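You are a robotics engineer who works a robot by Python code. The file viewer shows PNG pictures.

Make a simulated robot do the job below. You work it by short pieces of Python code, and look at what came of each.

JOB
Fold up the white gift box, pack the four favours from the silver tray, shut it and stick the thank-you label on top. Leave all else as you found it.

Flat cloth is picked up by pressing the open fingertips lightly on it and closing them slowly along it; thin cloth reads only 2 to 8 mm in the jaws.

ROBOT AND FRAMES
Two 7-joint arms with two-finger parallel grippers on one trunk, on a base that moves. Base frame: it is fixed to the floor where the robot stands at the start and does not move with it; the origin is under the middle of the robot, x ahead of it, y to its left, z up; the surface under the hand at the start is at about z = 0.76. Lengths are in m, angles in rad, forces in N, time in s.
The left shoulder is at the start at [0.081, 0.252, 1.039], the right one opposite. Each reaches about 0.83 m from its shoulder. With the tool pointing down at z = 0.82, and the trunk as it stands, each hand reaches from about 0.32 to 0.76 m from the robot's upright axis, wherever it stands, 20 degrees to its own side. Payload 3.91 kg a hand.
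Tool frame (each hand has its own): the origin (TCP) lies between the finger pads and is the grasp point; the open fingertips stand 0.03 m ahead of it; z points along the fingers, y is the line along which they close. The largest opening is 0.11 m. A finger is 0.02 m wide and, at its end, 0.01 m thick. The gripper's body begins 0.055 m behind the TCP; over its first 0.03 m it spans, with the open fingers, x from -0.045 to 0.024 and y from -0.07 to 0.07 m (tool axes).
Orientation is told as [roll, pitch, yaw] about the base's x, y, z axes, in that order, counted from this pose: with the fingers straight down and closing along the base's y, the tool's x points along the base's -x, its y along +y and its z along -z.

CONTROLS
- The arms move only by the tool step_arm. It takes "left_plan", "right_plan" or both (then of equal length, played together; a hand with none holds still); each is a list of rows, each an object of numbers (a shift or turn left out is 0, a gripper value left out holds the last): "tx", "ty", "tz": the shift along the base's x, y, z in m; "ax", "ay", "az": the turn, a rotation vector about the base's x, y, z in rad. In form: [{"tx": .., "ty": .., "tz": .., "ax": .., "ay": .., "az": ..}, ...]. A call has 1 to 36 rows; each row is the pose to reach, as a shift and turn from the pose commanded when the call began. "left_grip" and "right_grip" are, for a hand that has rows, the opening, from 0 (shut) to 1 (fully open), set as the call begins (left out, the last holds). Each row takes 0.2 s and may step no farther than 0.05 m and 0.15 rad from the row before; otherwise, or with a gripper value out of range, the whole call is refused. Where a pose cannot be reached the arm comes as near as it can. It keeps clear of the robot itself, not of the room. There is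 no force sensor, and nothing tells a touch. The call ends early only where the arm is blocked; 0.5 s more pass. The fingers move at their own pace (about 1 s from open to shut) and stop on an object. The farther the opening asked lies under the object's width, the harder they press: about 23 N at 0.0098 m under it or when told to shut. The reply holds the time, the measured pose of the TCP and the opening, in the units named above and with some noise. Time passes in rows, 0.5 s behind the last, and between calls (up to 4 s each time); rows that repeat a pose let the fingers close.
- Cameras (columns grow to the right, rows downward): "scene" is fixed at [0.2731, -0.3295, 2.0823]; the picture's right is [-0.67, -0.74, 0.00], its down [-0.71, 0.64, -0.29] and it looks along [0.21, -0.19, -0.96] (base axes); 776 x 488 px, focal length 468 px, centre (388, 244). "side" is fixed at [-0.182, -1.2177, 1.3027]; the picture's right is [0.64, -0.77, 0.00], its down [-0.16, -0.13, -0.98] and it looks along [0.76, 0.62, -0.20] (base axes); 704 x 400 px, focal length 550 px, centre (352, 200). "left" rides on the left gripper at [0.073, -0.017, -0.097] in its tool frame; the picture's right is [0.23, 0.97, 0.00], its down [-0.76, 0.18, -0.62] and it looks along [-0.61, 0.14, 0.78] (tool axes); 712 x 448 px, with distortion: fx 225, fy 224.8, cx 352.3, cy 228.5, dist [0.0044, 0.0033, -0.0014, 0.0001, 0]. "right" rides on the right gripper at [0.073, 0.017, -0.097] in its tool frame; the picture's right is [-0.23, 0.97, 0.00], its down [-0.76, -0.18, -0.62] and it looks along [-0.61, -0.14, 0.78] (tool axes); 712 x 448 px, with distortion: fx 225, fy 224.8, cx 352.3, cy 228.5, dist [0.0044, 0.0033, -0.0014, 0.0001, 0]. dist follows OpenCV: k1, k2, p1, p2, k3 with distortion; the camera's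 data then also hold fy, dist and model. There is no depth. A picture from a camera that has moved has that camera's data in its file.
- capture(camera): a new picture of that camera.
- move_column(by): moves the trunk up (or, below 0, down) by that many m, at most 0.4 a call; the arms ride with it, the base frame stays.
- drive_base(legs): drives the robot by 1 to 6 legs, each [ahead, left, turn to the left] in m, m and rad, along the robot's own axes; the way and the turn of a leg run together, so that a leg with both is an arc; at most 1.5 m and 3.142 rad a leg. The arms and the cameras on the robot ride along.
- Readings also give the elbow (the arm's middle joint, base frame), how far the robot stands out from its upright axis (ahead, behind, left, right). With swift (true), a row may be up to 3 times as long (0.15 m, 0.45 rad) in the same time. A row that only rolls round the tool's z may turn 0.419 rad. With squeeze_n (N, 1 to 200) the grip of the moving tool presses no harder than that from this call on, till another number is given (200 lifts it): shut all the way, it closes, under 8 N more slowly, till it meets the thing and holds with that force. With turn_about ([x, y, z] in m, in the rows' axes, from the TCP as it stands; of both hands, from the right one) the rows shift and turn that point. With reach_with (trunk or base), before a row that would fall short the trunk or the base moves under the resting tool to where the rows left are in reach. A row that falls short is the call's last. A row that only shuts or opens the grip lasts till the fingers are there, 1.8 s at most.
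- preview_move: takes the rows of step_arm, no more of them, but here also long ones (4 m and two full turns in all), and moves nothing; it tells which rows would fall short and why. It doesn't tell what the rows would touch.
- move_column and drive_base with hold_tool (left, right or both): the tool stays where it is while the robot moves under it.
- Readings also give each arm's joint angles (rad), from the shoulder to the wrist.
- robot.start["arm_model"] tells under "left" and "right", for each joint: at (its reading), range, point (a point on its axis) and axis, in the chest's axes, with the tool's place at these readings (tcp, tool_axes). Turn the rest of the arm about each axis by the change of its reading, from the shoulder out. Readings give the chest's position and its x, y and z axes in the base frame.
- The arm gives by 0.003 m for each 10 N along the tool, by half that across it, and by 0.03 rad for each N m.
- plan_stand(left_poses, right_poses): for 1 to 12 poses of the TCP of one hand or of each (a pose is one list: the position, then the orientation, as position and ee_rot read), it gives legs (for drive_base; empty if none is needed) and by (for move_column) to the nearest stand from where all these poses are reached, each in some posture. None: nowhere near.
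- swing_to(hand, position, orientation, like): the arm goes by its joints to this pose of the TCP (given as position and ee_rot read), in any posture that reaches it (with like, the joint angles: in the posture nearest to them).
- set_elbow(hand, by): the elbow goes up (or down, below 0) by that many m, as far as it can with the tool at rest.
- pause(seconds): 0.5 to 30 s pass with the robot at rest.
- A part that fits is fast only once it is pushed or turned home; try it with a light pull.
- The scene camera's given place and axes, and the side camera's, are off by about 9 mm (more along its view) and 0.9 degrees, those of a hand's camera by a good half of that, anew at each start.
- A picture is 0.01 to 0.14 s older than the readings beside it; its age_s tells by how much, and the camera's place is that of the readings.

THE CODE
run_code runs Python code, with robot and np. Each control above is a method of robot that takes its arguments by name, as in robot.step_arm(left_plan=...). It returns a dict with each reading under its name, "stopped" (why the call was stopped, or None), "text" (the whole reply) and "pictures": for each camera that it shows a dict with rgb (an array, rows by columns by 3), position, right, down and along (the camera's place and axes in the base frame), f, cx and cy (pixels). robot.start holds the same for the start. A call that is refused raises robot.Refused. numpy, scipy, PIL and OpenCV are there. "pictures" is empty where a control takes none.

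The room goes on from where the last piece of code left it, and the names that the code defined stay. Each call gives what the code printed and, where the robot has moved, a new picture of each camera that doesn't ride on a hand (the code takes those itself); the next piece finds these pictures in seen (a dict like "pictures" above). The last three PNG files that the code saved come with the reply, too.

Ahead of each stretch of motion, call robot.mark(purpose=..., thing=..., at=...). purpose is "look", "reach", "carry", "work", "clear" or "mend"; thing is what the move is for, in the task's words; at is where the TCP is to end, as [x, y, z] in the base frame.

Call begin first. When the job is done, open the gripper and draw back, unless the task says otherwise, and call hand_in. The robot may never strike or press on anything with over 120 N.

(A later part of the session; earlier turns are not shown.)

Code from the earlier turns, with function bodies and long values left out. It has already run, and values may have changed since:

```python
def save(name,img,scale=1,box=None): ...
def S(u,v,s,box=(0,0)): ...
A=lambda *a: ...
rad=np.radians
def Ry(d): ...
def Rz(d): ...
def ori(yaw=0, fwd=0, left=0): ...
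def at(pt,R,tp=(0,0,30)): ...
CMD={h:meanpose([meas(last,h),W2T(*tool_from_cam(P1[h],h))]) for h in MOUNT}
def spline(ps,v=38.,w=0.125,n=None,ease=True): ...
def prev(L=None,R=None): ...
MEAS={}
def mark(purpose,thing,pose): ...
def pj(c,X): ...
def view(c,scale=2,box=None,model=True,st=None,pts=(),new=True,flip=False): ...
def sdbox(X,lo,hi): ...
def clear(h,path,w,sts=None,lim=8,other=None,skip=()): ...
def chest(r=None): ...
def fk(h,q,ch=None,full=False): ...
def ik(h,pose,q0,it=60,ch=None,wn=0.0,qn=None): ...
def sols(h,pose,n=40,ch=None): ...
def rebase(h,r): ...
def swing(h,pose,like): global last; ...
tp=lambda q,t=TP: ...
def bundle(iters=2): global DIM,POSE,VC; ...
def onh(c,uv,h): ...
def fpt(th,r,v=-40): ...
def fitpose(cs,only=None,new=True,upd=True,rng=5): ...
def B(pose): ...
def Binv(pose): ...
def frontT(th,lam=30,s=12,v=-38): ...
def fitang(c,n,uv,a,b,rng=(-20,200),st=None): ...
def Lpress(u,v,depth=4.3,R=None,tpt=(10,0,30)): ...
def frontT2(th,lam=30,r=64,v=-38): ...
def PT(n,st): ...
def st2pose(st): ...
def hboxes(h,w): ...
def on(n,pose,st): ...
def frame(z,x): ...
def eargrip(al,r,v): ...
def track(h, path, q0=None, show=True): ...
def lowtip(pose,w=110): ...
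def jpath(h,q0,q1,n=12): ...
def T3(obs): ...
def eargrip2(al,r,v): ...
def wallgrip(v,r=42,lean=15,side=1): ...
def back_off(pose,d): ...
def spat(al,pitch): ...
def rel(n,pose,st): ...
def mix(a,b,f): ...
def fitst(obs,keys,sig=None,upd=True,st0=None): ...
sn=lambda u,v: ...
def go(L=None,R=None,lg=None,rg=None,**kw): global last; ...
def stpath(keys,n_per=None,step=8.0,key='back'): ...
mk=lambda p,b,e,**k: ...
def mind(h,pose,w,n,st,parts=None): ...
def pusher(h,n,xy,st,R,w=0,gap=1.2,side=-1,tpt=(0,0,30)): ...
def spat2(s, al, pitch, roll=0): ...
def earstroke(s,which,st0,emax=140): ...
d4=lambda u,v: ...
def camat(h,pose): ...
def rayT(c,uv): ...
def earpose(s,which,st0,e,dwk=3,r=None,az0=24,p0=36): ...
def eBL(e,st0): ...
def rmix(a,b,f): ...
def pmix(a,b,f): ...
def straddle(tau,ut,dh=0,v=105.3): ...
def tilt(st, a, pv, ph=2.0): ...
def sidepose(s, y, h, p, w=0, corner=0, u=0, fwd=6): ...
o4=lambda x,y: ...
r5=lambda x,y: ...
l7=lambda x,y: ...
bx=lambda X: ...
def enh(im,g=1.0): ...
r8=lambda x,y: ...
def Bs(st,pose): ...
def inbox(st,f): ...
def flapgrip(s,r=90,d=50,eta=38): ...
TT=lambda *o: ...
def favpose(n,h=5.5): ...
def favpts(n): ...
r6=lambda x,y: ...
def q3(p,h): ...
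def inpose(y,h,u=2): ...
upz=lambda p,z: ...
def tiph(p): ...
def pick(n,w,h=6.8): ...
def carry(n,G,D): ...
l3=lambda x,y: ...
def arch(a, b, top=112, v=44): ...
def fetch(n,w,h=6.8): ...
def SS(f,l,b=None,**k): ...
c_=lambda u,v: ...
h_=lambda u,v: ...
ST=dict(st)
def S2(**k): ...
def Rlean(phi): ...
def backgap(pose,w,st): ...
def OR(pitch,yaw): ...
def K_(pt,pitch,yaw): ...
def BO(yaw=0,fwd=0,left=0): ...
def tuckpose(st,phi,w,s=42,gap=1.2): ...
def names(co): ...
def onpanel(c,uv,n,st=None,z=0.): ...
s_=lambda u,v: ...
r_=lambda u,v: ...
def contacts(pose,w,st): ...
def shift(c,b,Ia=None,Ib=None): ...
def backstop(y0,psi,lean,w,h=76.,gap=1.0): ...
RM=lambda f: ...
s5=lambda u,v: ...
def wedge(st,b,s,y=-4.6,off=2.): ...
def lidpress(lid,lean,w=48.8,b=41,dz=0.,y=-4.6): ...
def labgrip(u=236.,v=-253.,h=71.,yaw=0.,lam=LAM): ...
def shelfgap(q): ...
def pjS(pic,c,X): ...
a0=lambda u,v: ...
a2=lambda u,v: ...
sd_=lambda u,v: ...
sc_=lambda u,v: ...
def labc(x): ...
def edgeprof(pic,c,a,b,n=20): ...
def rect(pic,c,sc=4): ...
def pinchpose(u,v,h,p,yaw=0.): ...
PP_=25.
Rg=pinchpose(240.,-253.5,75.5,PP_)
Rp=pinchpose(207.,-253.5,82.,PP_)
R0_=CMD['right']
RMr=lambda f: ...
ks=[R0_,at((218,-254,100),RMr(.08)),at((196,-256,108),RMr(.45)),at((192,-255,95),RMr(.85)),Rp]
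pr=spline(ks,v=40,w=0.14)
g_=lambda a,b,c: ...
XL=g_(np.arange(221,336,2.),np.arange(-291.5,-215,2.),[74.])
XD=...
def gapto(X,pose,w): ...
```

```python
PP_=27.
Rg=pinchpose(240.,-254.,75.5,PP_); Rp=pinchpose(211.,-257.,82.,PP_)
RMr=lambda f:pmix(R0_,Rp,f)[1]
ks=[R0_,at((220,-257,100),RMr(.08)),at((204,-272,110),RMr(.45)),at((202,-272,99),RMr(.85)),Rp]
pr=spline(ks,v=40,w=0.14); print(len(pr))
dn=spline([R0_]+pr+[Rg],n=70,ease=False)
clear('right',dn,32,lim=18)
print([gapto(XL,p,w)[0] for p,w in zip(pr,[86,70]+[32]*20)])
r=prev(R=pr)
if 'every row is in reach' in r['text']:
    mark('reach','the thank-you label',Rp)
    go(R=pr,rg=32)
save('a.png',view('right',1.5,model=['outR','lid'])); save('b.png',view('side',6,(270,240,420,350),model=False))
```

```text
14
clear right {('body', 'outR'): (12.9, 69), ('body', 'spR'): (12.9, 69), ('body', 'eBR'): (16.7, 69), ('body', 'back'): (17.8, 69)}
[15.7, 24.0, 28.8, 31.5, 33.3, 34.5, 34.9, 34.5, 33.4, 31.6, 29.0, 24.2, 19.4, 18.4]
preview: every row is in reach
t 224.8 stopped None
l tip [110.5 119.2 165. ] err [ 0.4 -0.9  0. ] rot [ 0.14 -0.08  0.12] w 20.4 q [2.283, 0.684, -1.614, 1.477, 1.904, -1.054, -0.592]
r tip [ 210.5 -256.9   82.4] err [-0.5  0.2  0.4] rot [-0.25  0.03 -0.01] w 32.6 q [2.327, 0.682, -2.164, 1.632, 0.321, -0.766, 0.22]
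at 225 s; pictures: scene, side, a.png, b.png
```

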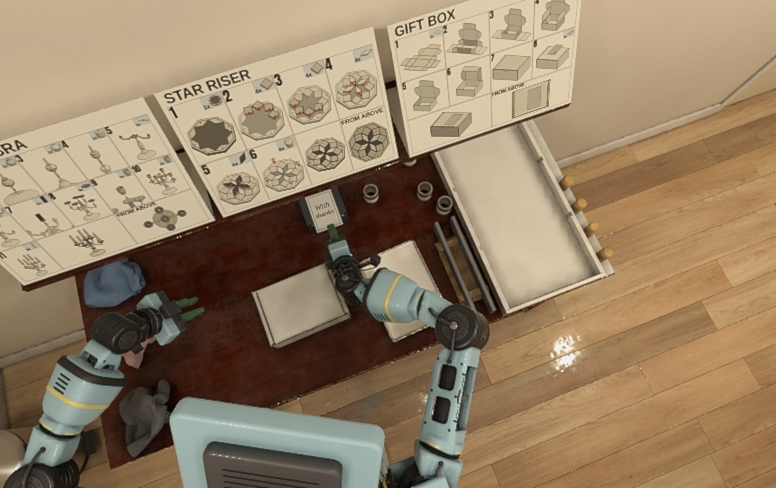

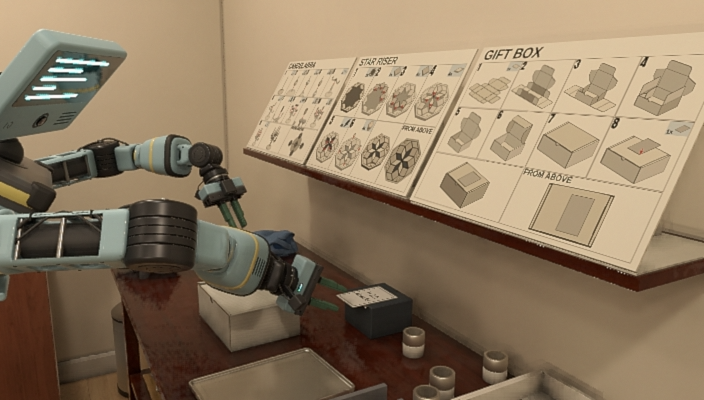

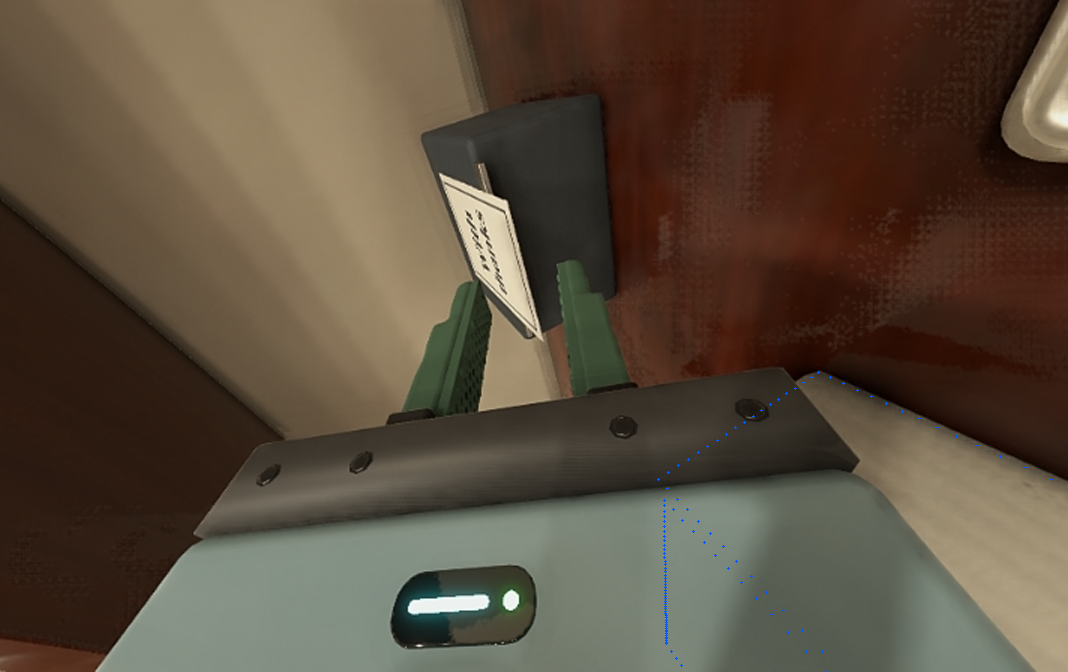

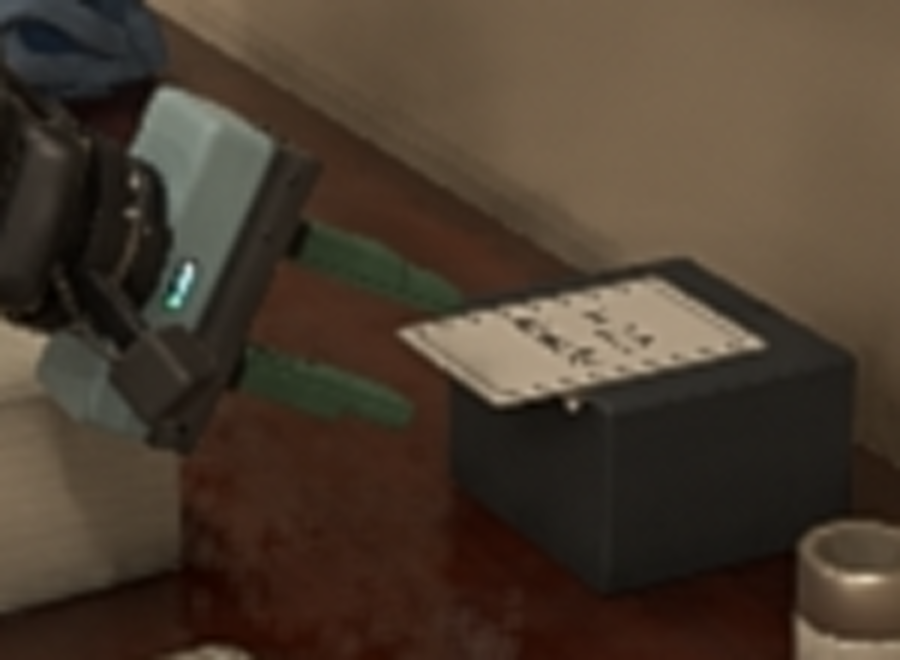

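```python
Rg=pinchpose(240.5,-254.,75.5,PP_)
mark('reach','the thank-you label',Rg)
go(R=[pmix(Rp,Rg,f) for f in (.45,.85,1.)],rg=27)
go(R=[Rg],rg=0)
save('a.png',view('right',4,(250,90,460,280),model=False)); save('b.png',view('side',8,(300,255,420,345),model=False))
```

```text
t 225.8 stopped None
l tip [110.5 119.2 165.1] err [ 0.4 -0.8  0.1] rot [ 0.14 -0.09  0.11] w 20.4 q [2.283, 0.684, -1.614, 1.477, 1.904, -1.054, -0.592]
r tip [ 242.3 -253.2   76. ] err [1.7 0.7 0.4] rot [ 0.1  -0.2   0.17] w 26.6 q [2.283, 0.611, -2.145, 1.475, 0.347, -0.684, 0.199]
t 226.4 stopped None
l tip [110.  119.6 165.3] err [-0.1 -0.5  0.3] rot [ 0.13 -0.1   0.12] w 20.4 q [2.283, 0.684, -1.614, 1.477, 1.904, -1.054, -0.592]
r tip [ 244.  -254.2   82.9] err [ 3.2 -0.3  6.9] rot [ 0.03 -1.1   0.16] w 0.1 q [2.285, 0.616, -2.138, 1.475, 0.33, -0.688, 0.204]
at 226 s; pictures: scene, side, a.png, b.png
```

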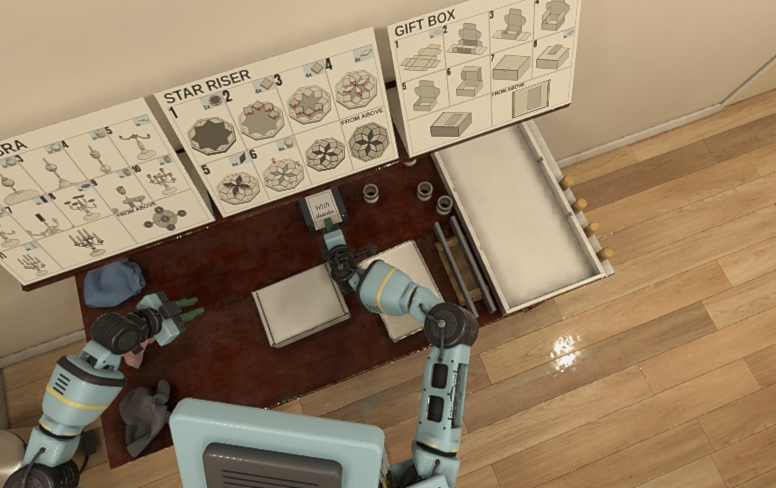

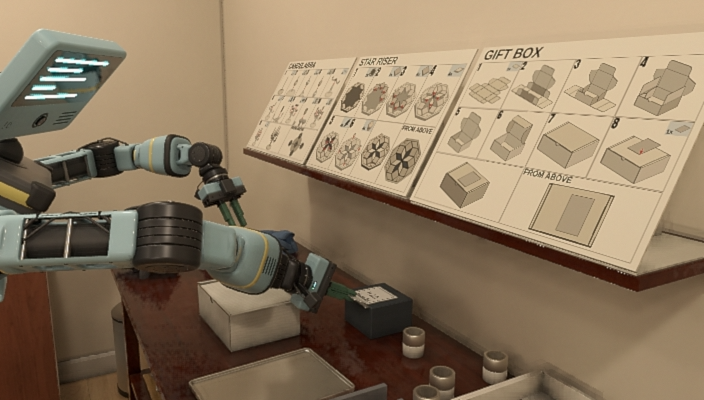

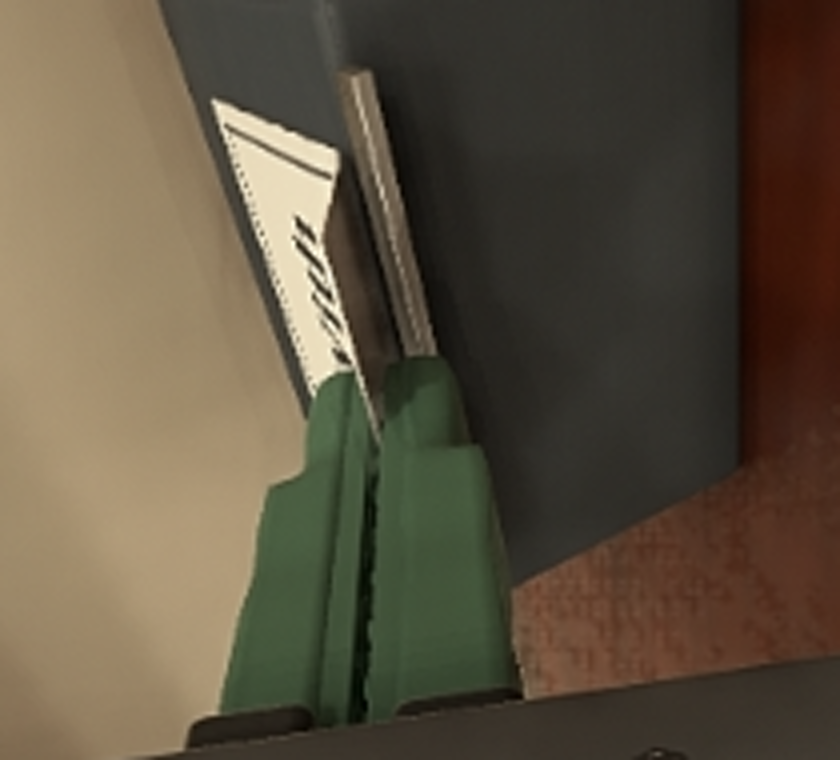

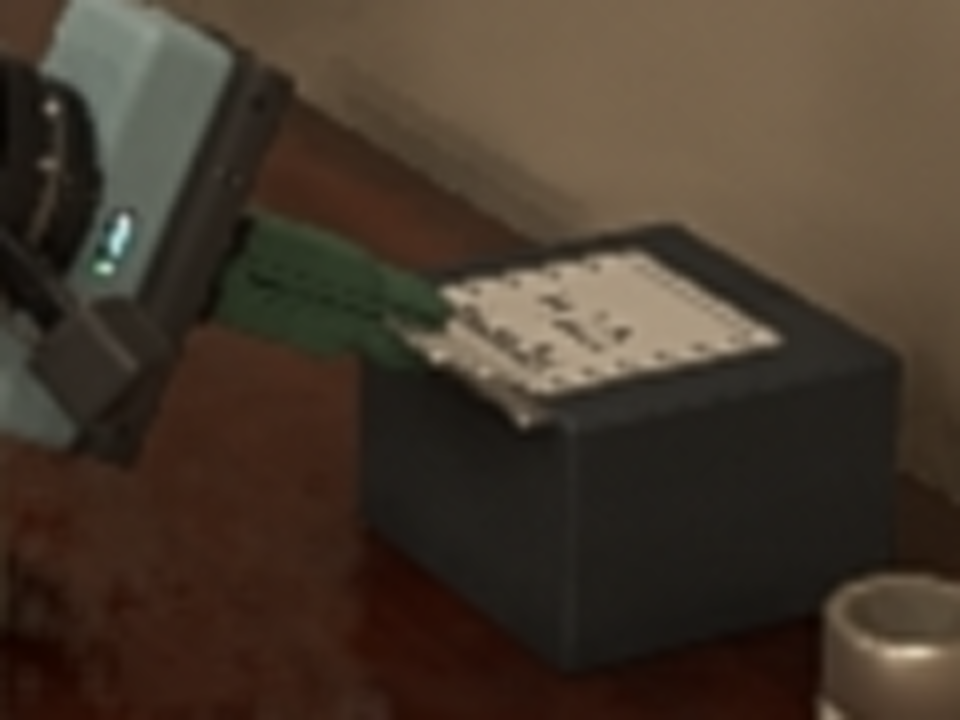

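```python
pr=[pinchpose(u,-254.,h,PP_) for u,h in [(241.5,84),(243,94),(246,105),(250,117),(251,129),(250,141),(248,150)]]
mark('work','peel the thank-you label off its dispenser',pr[-1])
go(R=pr)
save('a.png',view('right',2.5,(200,60,520,340),model=False)); save('b.png',view('side',7,(290,230,430,345),model=False)); save('c.png',view('scene',8,(285,175,375,265),model=False))
```

```text
t 228.2 stopped None
l tip [110.5 119.2 165.3] err [ 0.4 -0.8  0.3] rot [ 0.14 -0.09  0.11] w 20.4 q [2.29, 0.684, -1.611, 1.477, 1.906, -1.059, -0.59]
r tip [ 249.1 -253.9  150.7] err [ 1.1 -0.1  0.7] rot [ 0.25 -0.14  0.18] w 0.1 q [2.45, 0.62, -2.159, 1.499, 0.579, -0.675, 0.031]
at 228 s; pictures: scene, side, a.png, b.png, c.png
```

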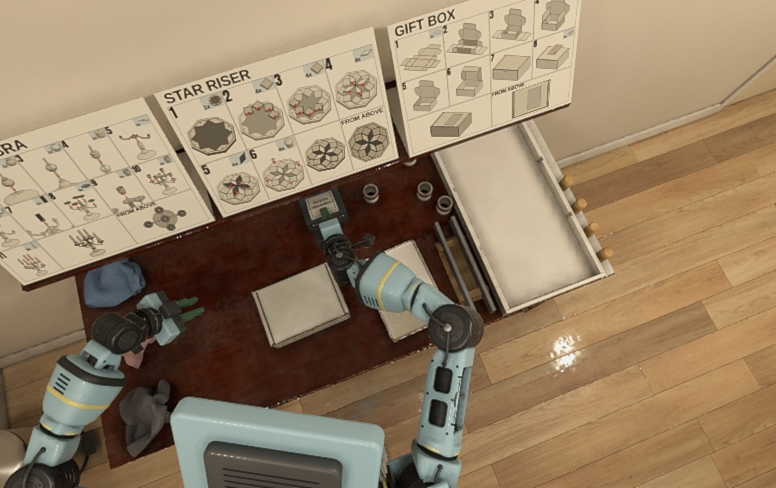

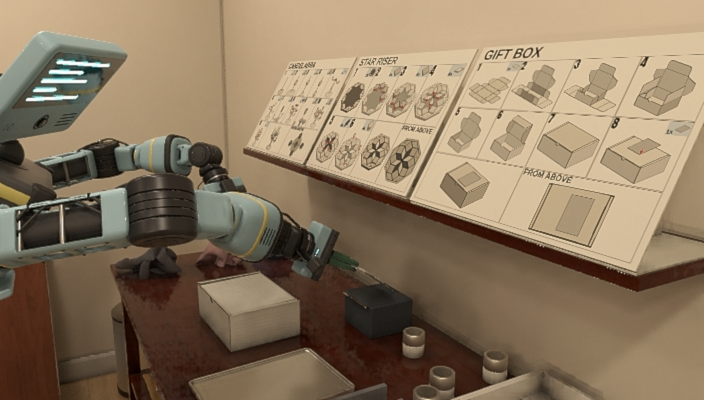

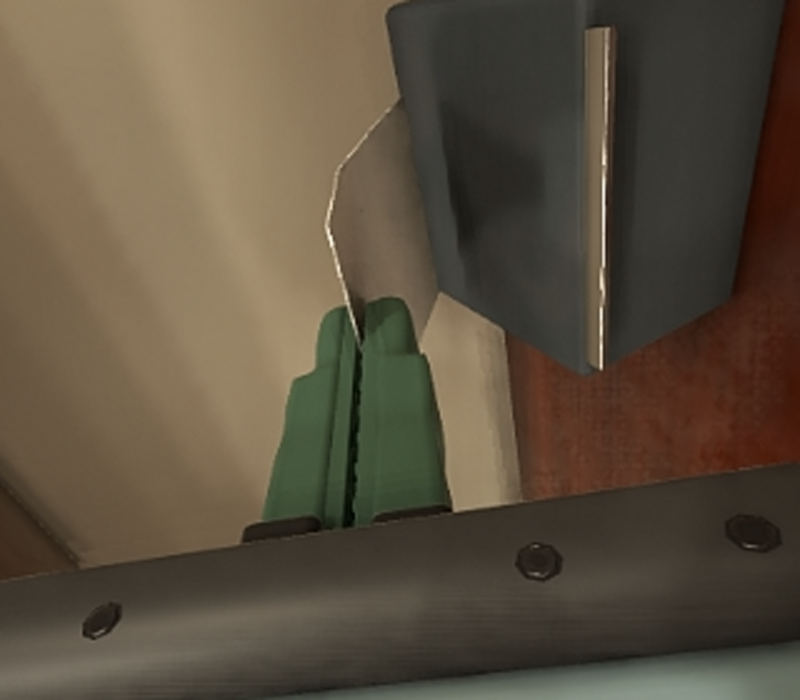

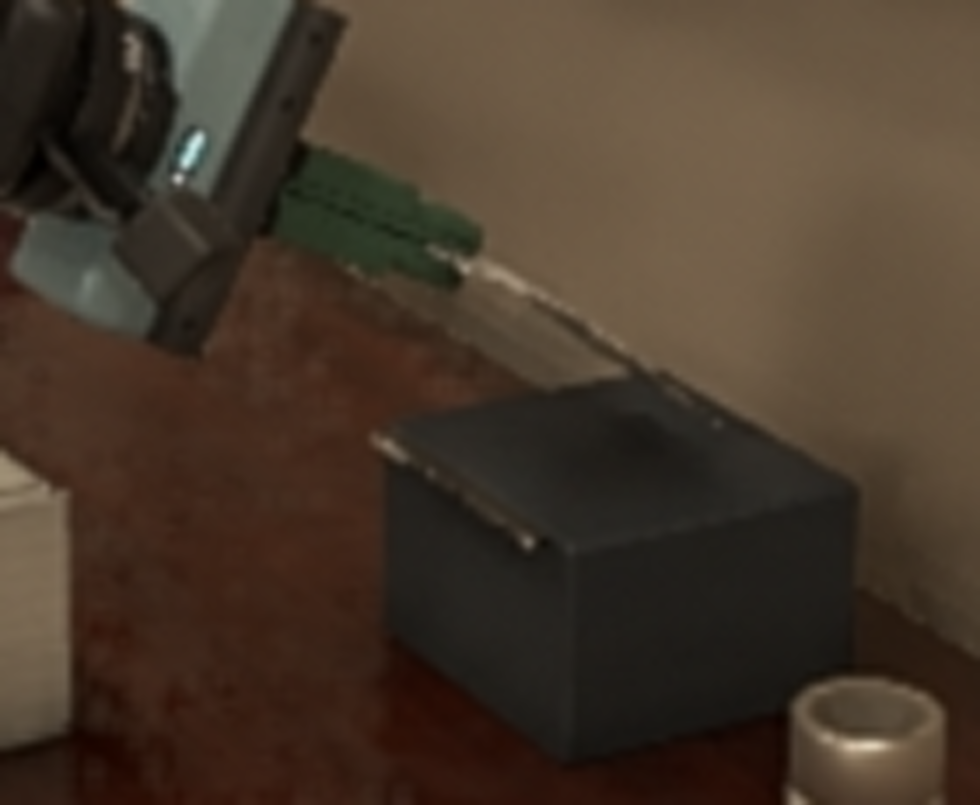

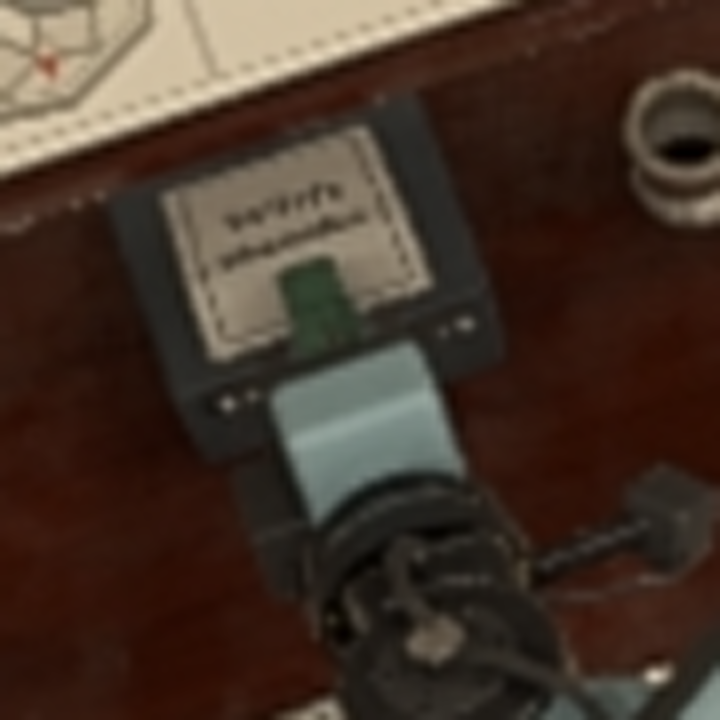

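```python
r_=lambda u,v:S(u,v,2.5,(200,60)); c_=lambda u,v:S(u,v,8,(285,175)); s_=lambda u,v:S(u,v,7,(290,230))
M=MEAS['right']; out={}
for n,a,c in [('FR',r_(329,222),c_(433,287)),('BR',r_(401,97),c_(365,125)),('BL',r_(439,293),c_(163,193))]:
    X,e=TT(('right',a),('scene',c)); out[n]=A(*X); print(n,X,e,'tool',np.round((A(*X)-M[0])@M[1],1))
print('BR side',TT(('right',r_(401,97)),('side',s_(722,425))),'FR side',TT(('right',r_(329,222)),('side',s_(470,268))))
# far corner from the hand camera alone: it lies 38 mm to the side of the fingers
def ontoolx(uv,x):
    a=onh('right',uv,0); b=onh('right',uv,100); a=(np.r_[a[:2],0]-M[0])@M[1]; b=(np.r_[b[:2],100]-M[0])@M[1]; f=(x-a[0])/(b[0]-a[0]); return a+f*(b-a)
for n,uv,x in [('FR',r_(329,222),37.6),('node',r_(337,172),37.6),('BR',r_(401,97),37.6),('BL',r_(439,293),-38.6)]: 
    q=ontoolx(uv,x); print(n,np.round(q,1),np.round(M[0]+M[1]@q,1))
```

```text
FR [226.3, -292.4, 160.2] 2.2 tool [38.3  1.8  5.2]
BR [317.8, -290.9, 96.2] 1.0 tool [ 37.4  17.5 115.7]
BL [319.5, -216.0, 94.4] 0.7 tool [-37.5  18.6 118.4]
BR side ([322.7, -290.8, 93.0], 0.9) FR side ([228.4, -292.8, 159.9], 0.1)
FR [37.6  0.5 10.8] [ 231.9 -291.6  158.8]
node [37.6 -0.3 45.4] [ 263.2 -291.5  143.8]
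BR [ 37.6  17.3 119.4] [ 321.2 -291.1   94.8]
BL [-38.6  18.1 122.4] [ 323.3 -214.9   93. ]
at 228 s; pictures: none, as the robot has not moved
```

```python
PLAY=33.
def BX(x,y,h): return A(ST['du'],ST['dv'],0)+Rz(ST['dyaw'])@A(x,y,0)+A(0,0,h)
XF=58.; HF=81.2
Rlay=Rz(ST['dyaw'])@ori(90,90-PLAY)
Rh=at(BX(XF,0,HF+7),Rlay,(-0.3,16.8,120.))
R0_=CMD['right']; th_=tp(Rh,(0,0,30)); print(np.round(th_,1))
ks=[R0_,at((205,-235,164),pmix(R0_,Rh,.2)[1]),at((110,-160,168),pmix(R0_,Rh,.7)[1]),Rh]
pr=spline(ks,v=32)
PSI=60.
def RLp(lean=2.):
    p=rad(PSI); return Rz(ST['dyaw'])@Ry(-lean)@frame((0,-np.cos(p),-np.sin(p)),(0,np.sin(p),-np.cos(p)))
def Lpr(x,y,h): return at(BX(x,y,h),RLp(),(10.,0,30))
Lh=Lpr(39,85,128)
pl=spline([CMD['left'],Lh],n=len(pr))
print(len(pr)); clear('right',pr,1,lim=25,other=(pl,28)); clear('left',pl,28,lim=25)
r=prev(pl,pr)
if 'every row is in reach' in r['text']:
    mark('carry','the thank-you label',Rh)
    go(L=pl,R=pr,lg=28)
TG=[BX(x,y,HF) for x in (-56.3,58) for y in (-38.1,38.1)]
save('a.png',view('right',1.5,model=['lid','outR','outL'],pts=TG)); save('b.png',view('left',1.5,model=['lid','outR','outL'],pts=TG)); save('c.png',view('scene',8,(245,250,360,355),model=['lid'],pts=TG))
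```

```text
[  39.8 -111.   151.3]
10
clear right {}
clear left {}
preview: every row is in reach
t 230.7 stopped None
l tip [ 84.8 -34.  131.7] err [ 0.8 -1.4 -1.3] rot [-0.02 -0.35  0.14] w 28.4 q [2.257, 0.293, -1.634, 1.264, 1.939, -1.11, -0.62]
r tip [  39.  -110.7  150.5] err [-0.7  0.3 -0.8] rot [0.12 0.15 0.18] w 0.1 q [2.546, 0.534, -2.047, 2.224, 0.649, -1.316, 0.332]
at 231 s; pictures: scene, side, a.png, b.png, c.png
```

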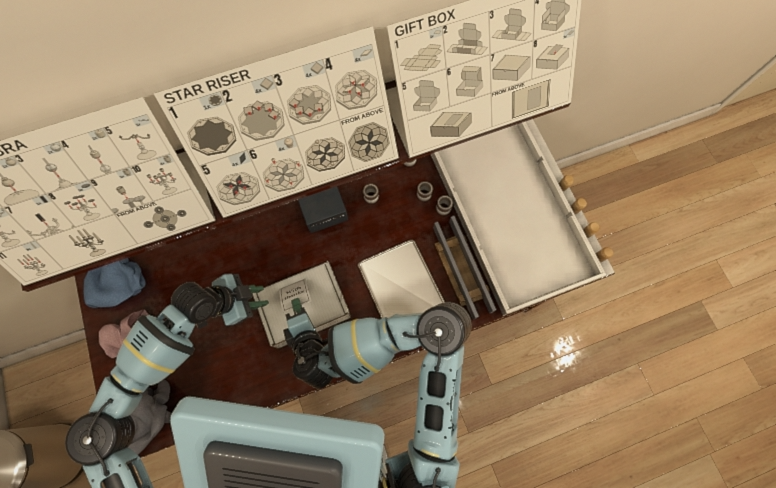

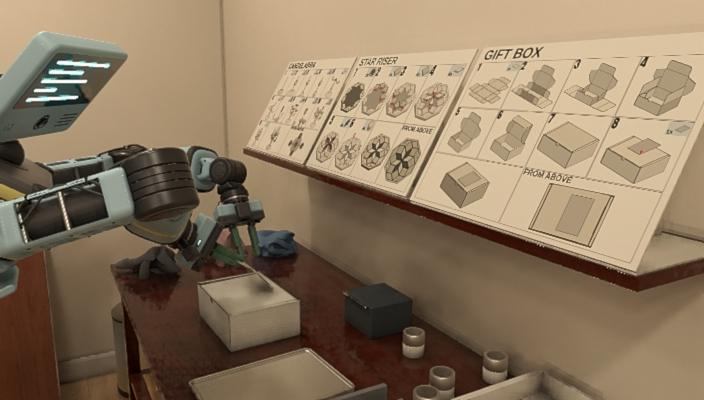

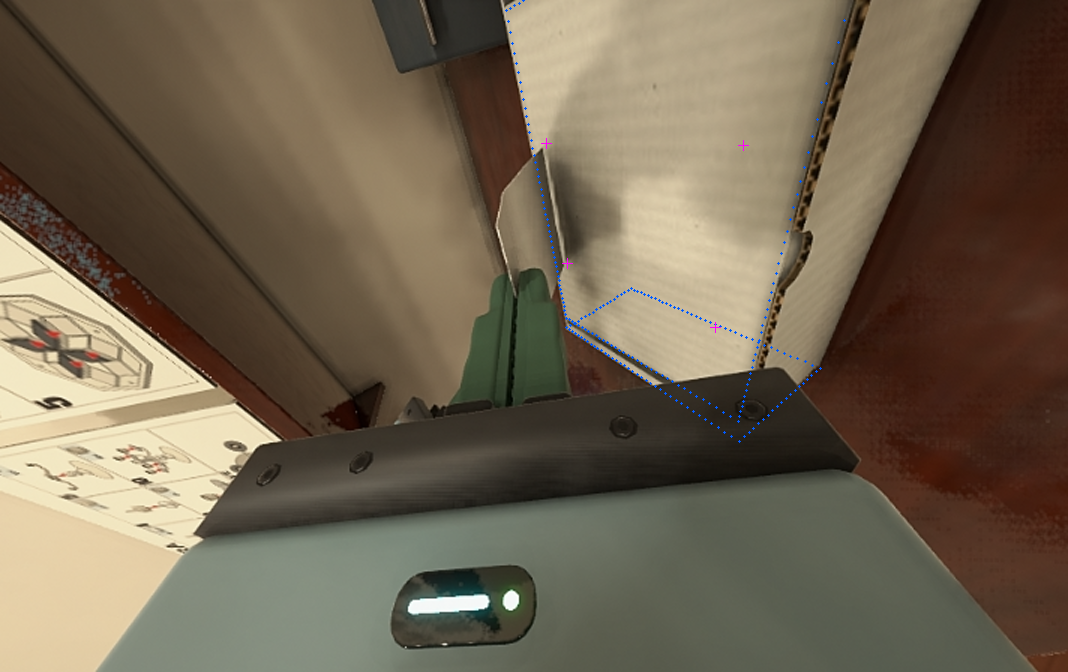

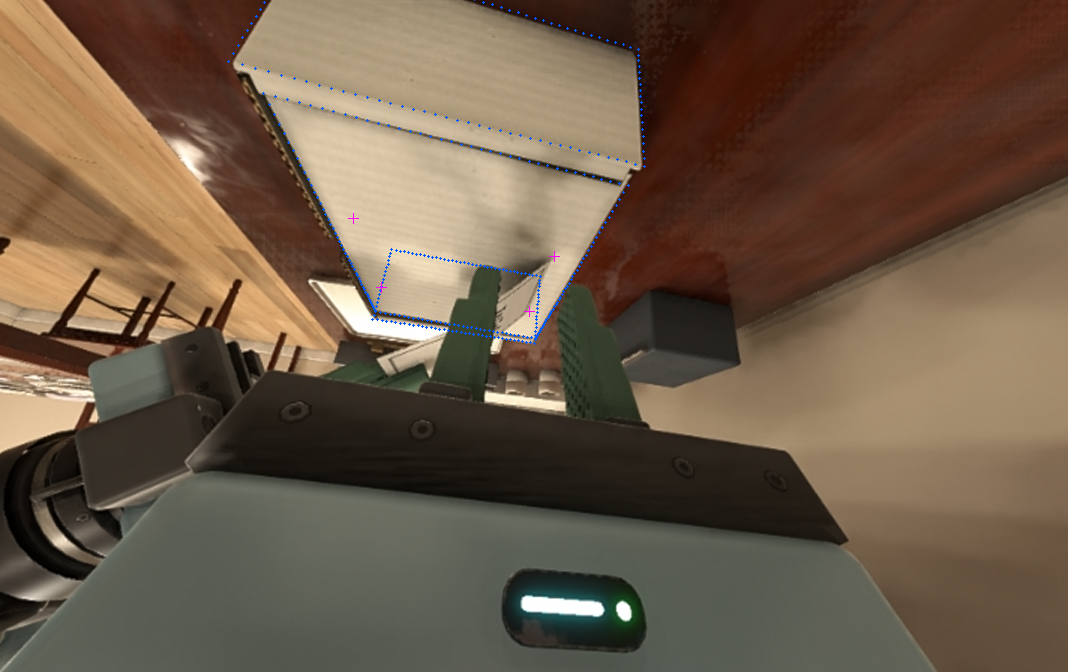

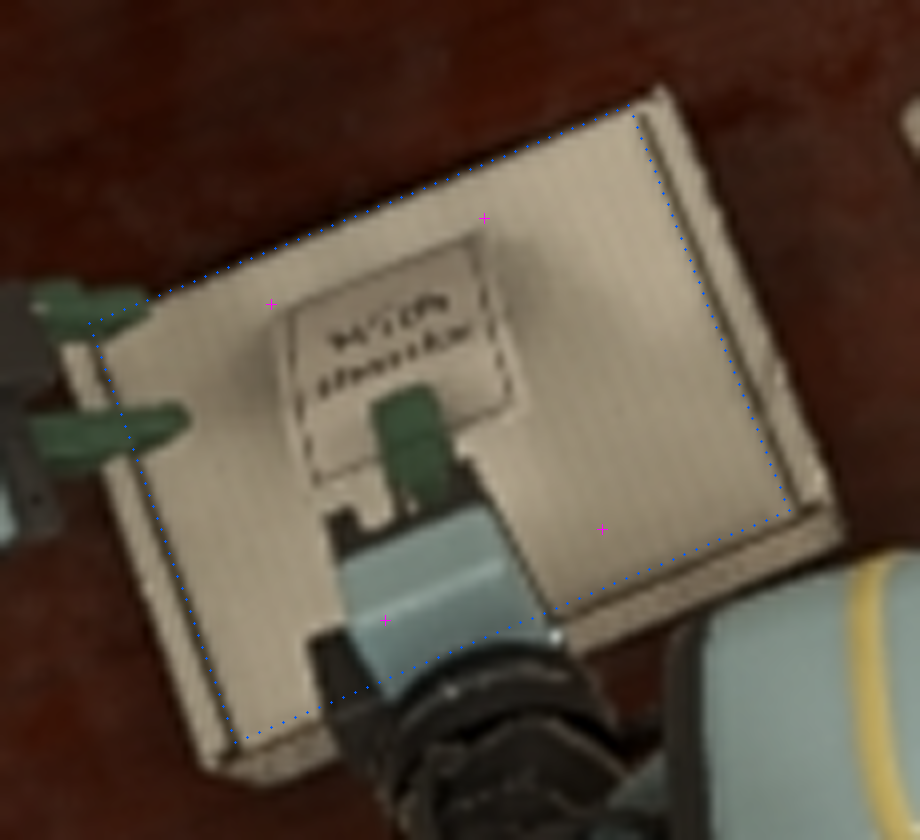

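```python
M=MEAS['right']
def toBox(X): return (A(*X)-A(ST['du'],ST['dv'],0))@Rz(ST['dyaw'])
for n,uv,x in [('BR',h_(543,148),37.8),('BL',h_(565,263),-38.4),('node',h_(502,193),37.8),('FR',h_(497,228),37.8)]:
    q=ontoolx(uv,x); print(n,np.round(q,1),np.round(toBox(M[0]+M[1]@q),1))
X,e=TT(('right',h_(565,263)),('left',h_(548,262))); print('BL',np.round(toBox(X),1),e)
NODE=(-0.3,0.,46.)
print('node now',np.round(toBox(tp(M,NODE)),1))
HN=79.6
def laypose(phi,Rr=76.2): 
    return at(BX(XF-Rr*np.cos(rad(phi)),0,HN+(HF-HN)*phi/45+Rr*np.sin(rad(phi))),Rlay,NODE)
pr=[laypose(f,r_) for f,r_ in [(45.5,75.8),(39,75.8),(31,75.9),(23,76),(15,76.1),(8,76.2),(3,76.3),(0.7,76.3)]]
print([np.round(toBox(tp(p,NODE)),1) for p in pr])
clear('right',pr,1,lim=15)
```

```text
BR [ 37.8  19.3 116.3] [ 52.7 -37.4  87.1]
BL [-38.4  20.2 125.7] [59.8 38.9 81.3]
node [37.8  0.3 44.3] [  2.8 -37.6 142.3]
FR [37.8  1.4  5.2] [-30.5 -37.8 162.8]
BL [55.1 36.1 84.4] 0.1
node now [  4.3   0.5 141.7]
[array([  4.9,  -0. , 135.3]), array([ -0.9,  -0. , 128.7]), array([ -7.1,   0. , 119.8]), array([-12. ,  -0. , 110.1]), array([-15.5,  -0. ,  99.8]), array([-17.5,  -0. ,  90.5]), array([-18.2,   0. ,  83.7]), array([-18.3,  -0. ,  80.6])]
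clear right {('tip+', 'lid'): (3.4, 7), ('fin+', 'lid'): (13.7, 7), ('tip-', 'lid'): (12.1, 7)}
at 231 s; pictures: none, as the robot has not moved
```

```python
pr=[laypose(f,r_) for f,r_ in [(48,76.0),(44,76.0),(37,76.0),(29,76.0),(21,76.1),(13,76.2),(7,76.3),(2.5,76.4),(0.7,76.4)]]
L1=Lpr(38.5,26,97); L0=CMD['left']
pl=[L0]*4+spline([L0,Lpr(38.5,50,113),L1],n=5)
clear('left',pl,28,lim=20,other=(pr,1))
mark('carry','the thank-you label onto the lid',pr[-1])
go(L=pl,R=pr)
save('a.png',view('right',1.5,model=False,pts=TG)); save('b.png',view('left',1.5,model=False,pts=TG)); save('c.png',view('side',8,(185,225,315,360),model=False))
```

```text
clear left {('tip+', 'lid'): (18.2, 8), ('tip-', 'lid'): (17.5, 8)}
t 233.1 stopped None
l tip [ 84.9 -91.8 100.9] err [-1.  -0.3 -1.1] rot [ 0.02 -0.34  0.17] w 28.4 q [2.19, 0.131, -1.635, 1.126, 1.888, -1.07, -0.604]
r tip [  17.6 -112.6   88.6] err [ 1.3 -0.7 -0.7] rot [0.04 0.   0.07] w 0.1 q [2.407, 0.503, -2.124, 2.262, 0.463, -1.393, 0.45]
at 233 s; pictures: scene, side, a.png, b.png, c.png
```

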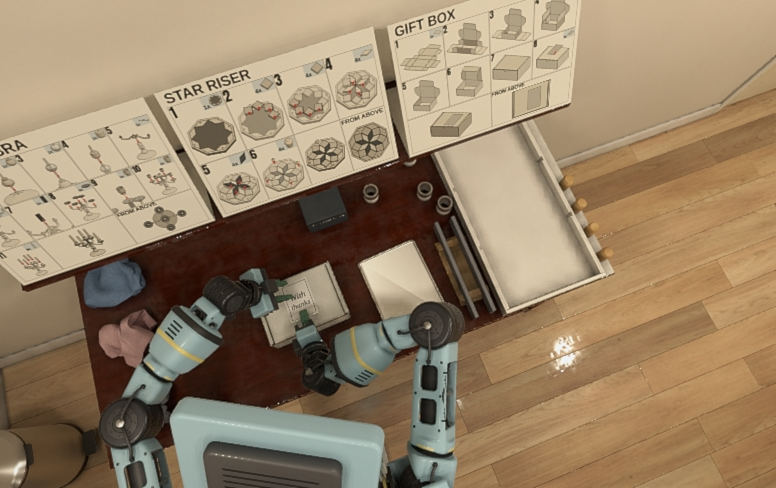

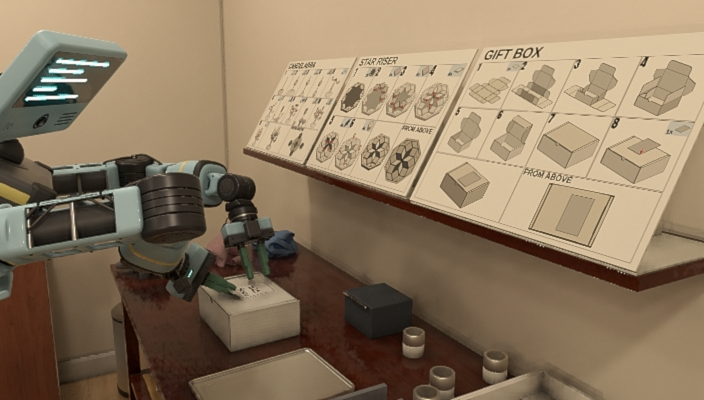

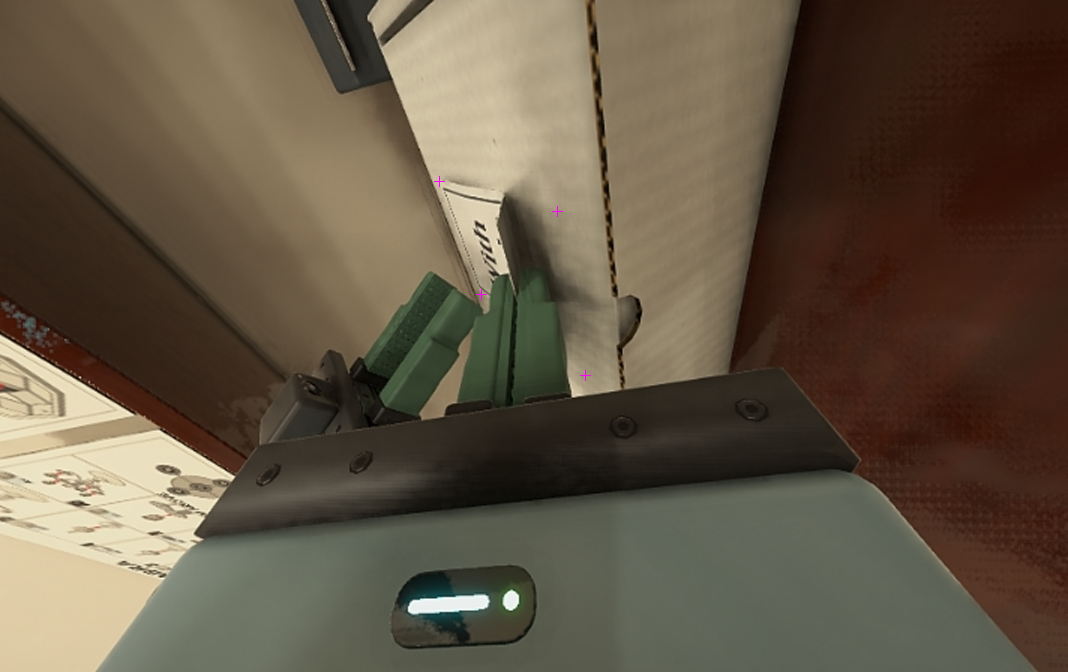

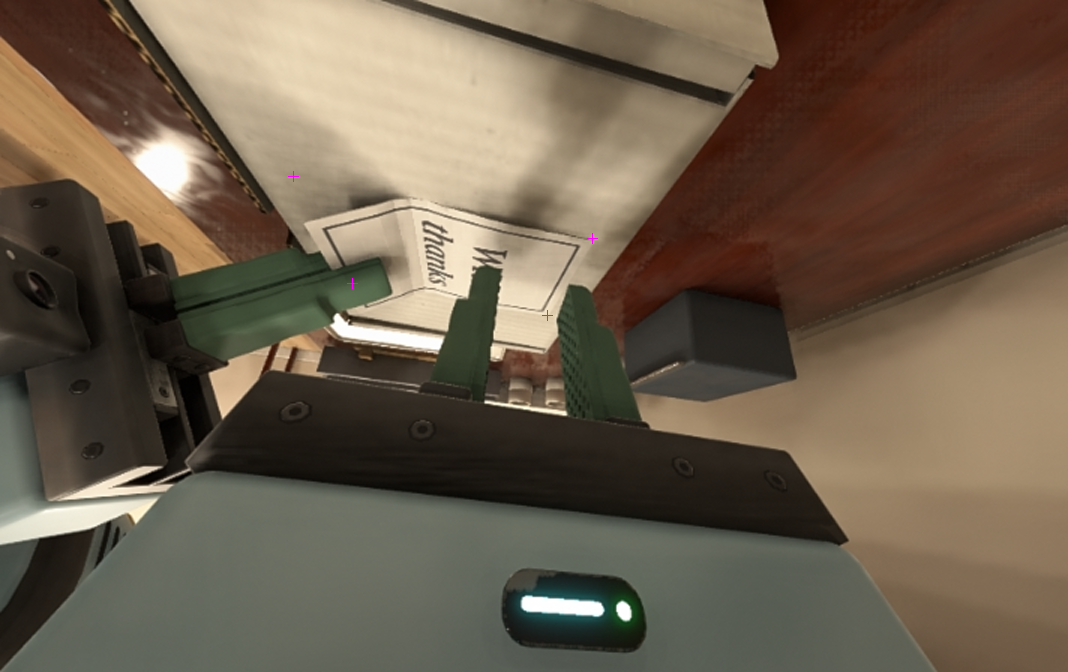

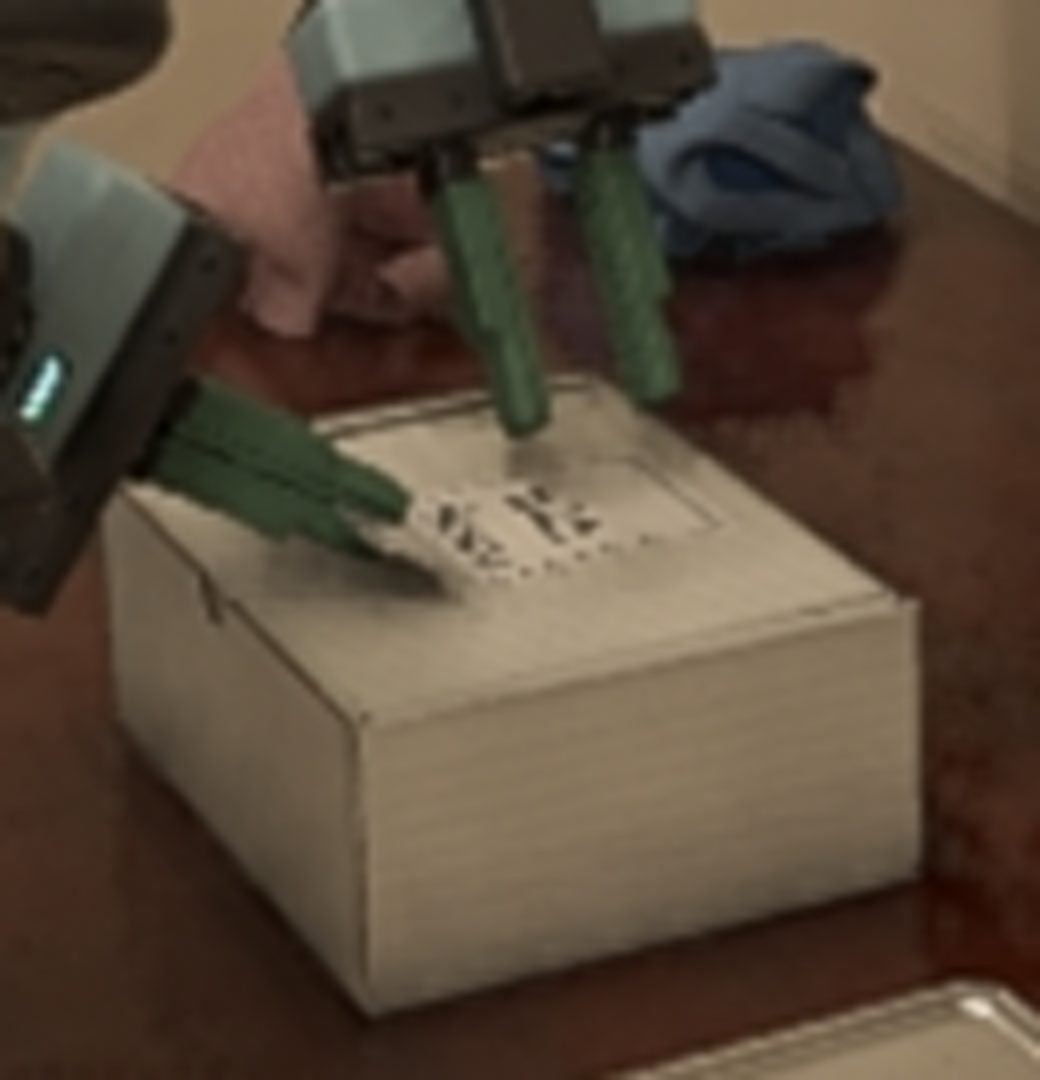

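```python
pl=[Lpr(39,25.5,h) for h in (86,79.5,77)]
mark('work','press the thank-you label onto the lid',pl[-1])
go(L=pl)
print('contact height',np.round(toBox(tp(MEAS['left'],(10,0,30))),1))
save('a.png',view('right',1.5,model=False,pts=TG)); save('b.png',view('left',1.5,model=False,pts=TG)); save('c.png',view('side',8,(185,225,315,360),model=False))
```

```text
t 233.8 stopped None
l tip [ 87.  -91.5  85.4] err [0.6 0.6 3.3] rot [-0.3  -0.38  0.19] w 27.9 q [2.161, 0.131, -1.637, 1.122, 1.869, -1.049, -0.611]
r tip [  17.1 -112.7   87.9] err [ 0.8 -0.7 -1.3] rot [0.01 0.11 0.03] w 0.1 q [2.407, 0.503, -2.124, 2.26, 0.464, -1.391, 0.449]
contact height [39.8 25.9 80.3]
at 234 s; pictures: scene, side, a.png, b.png, c.png
```

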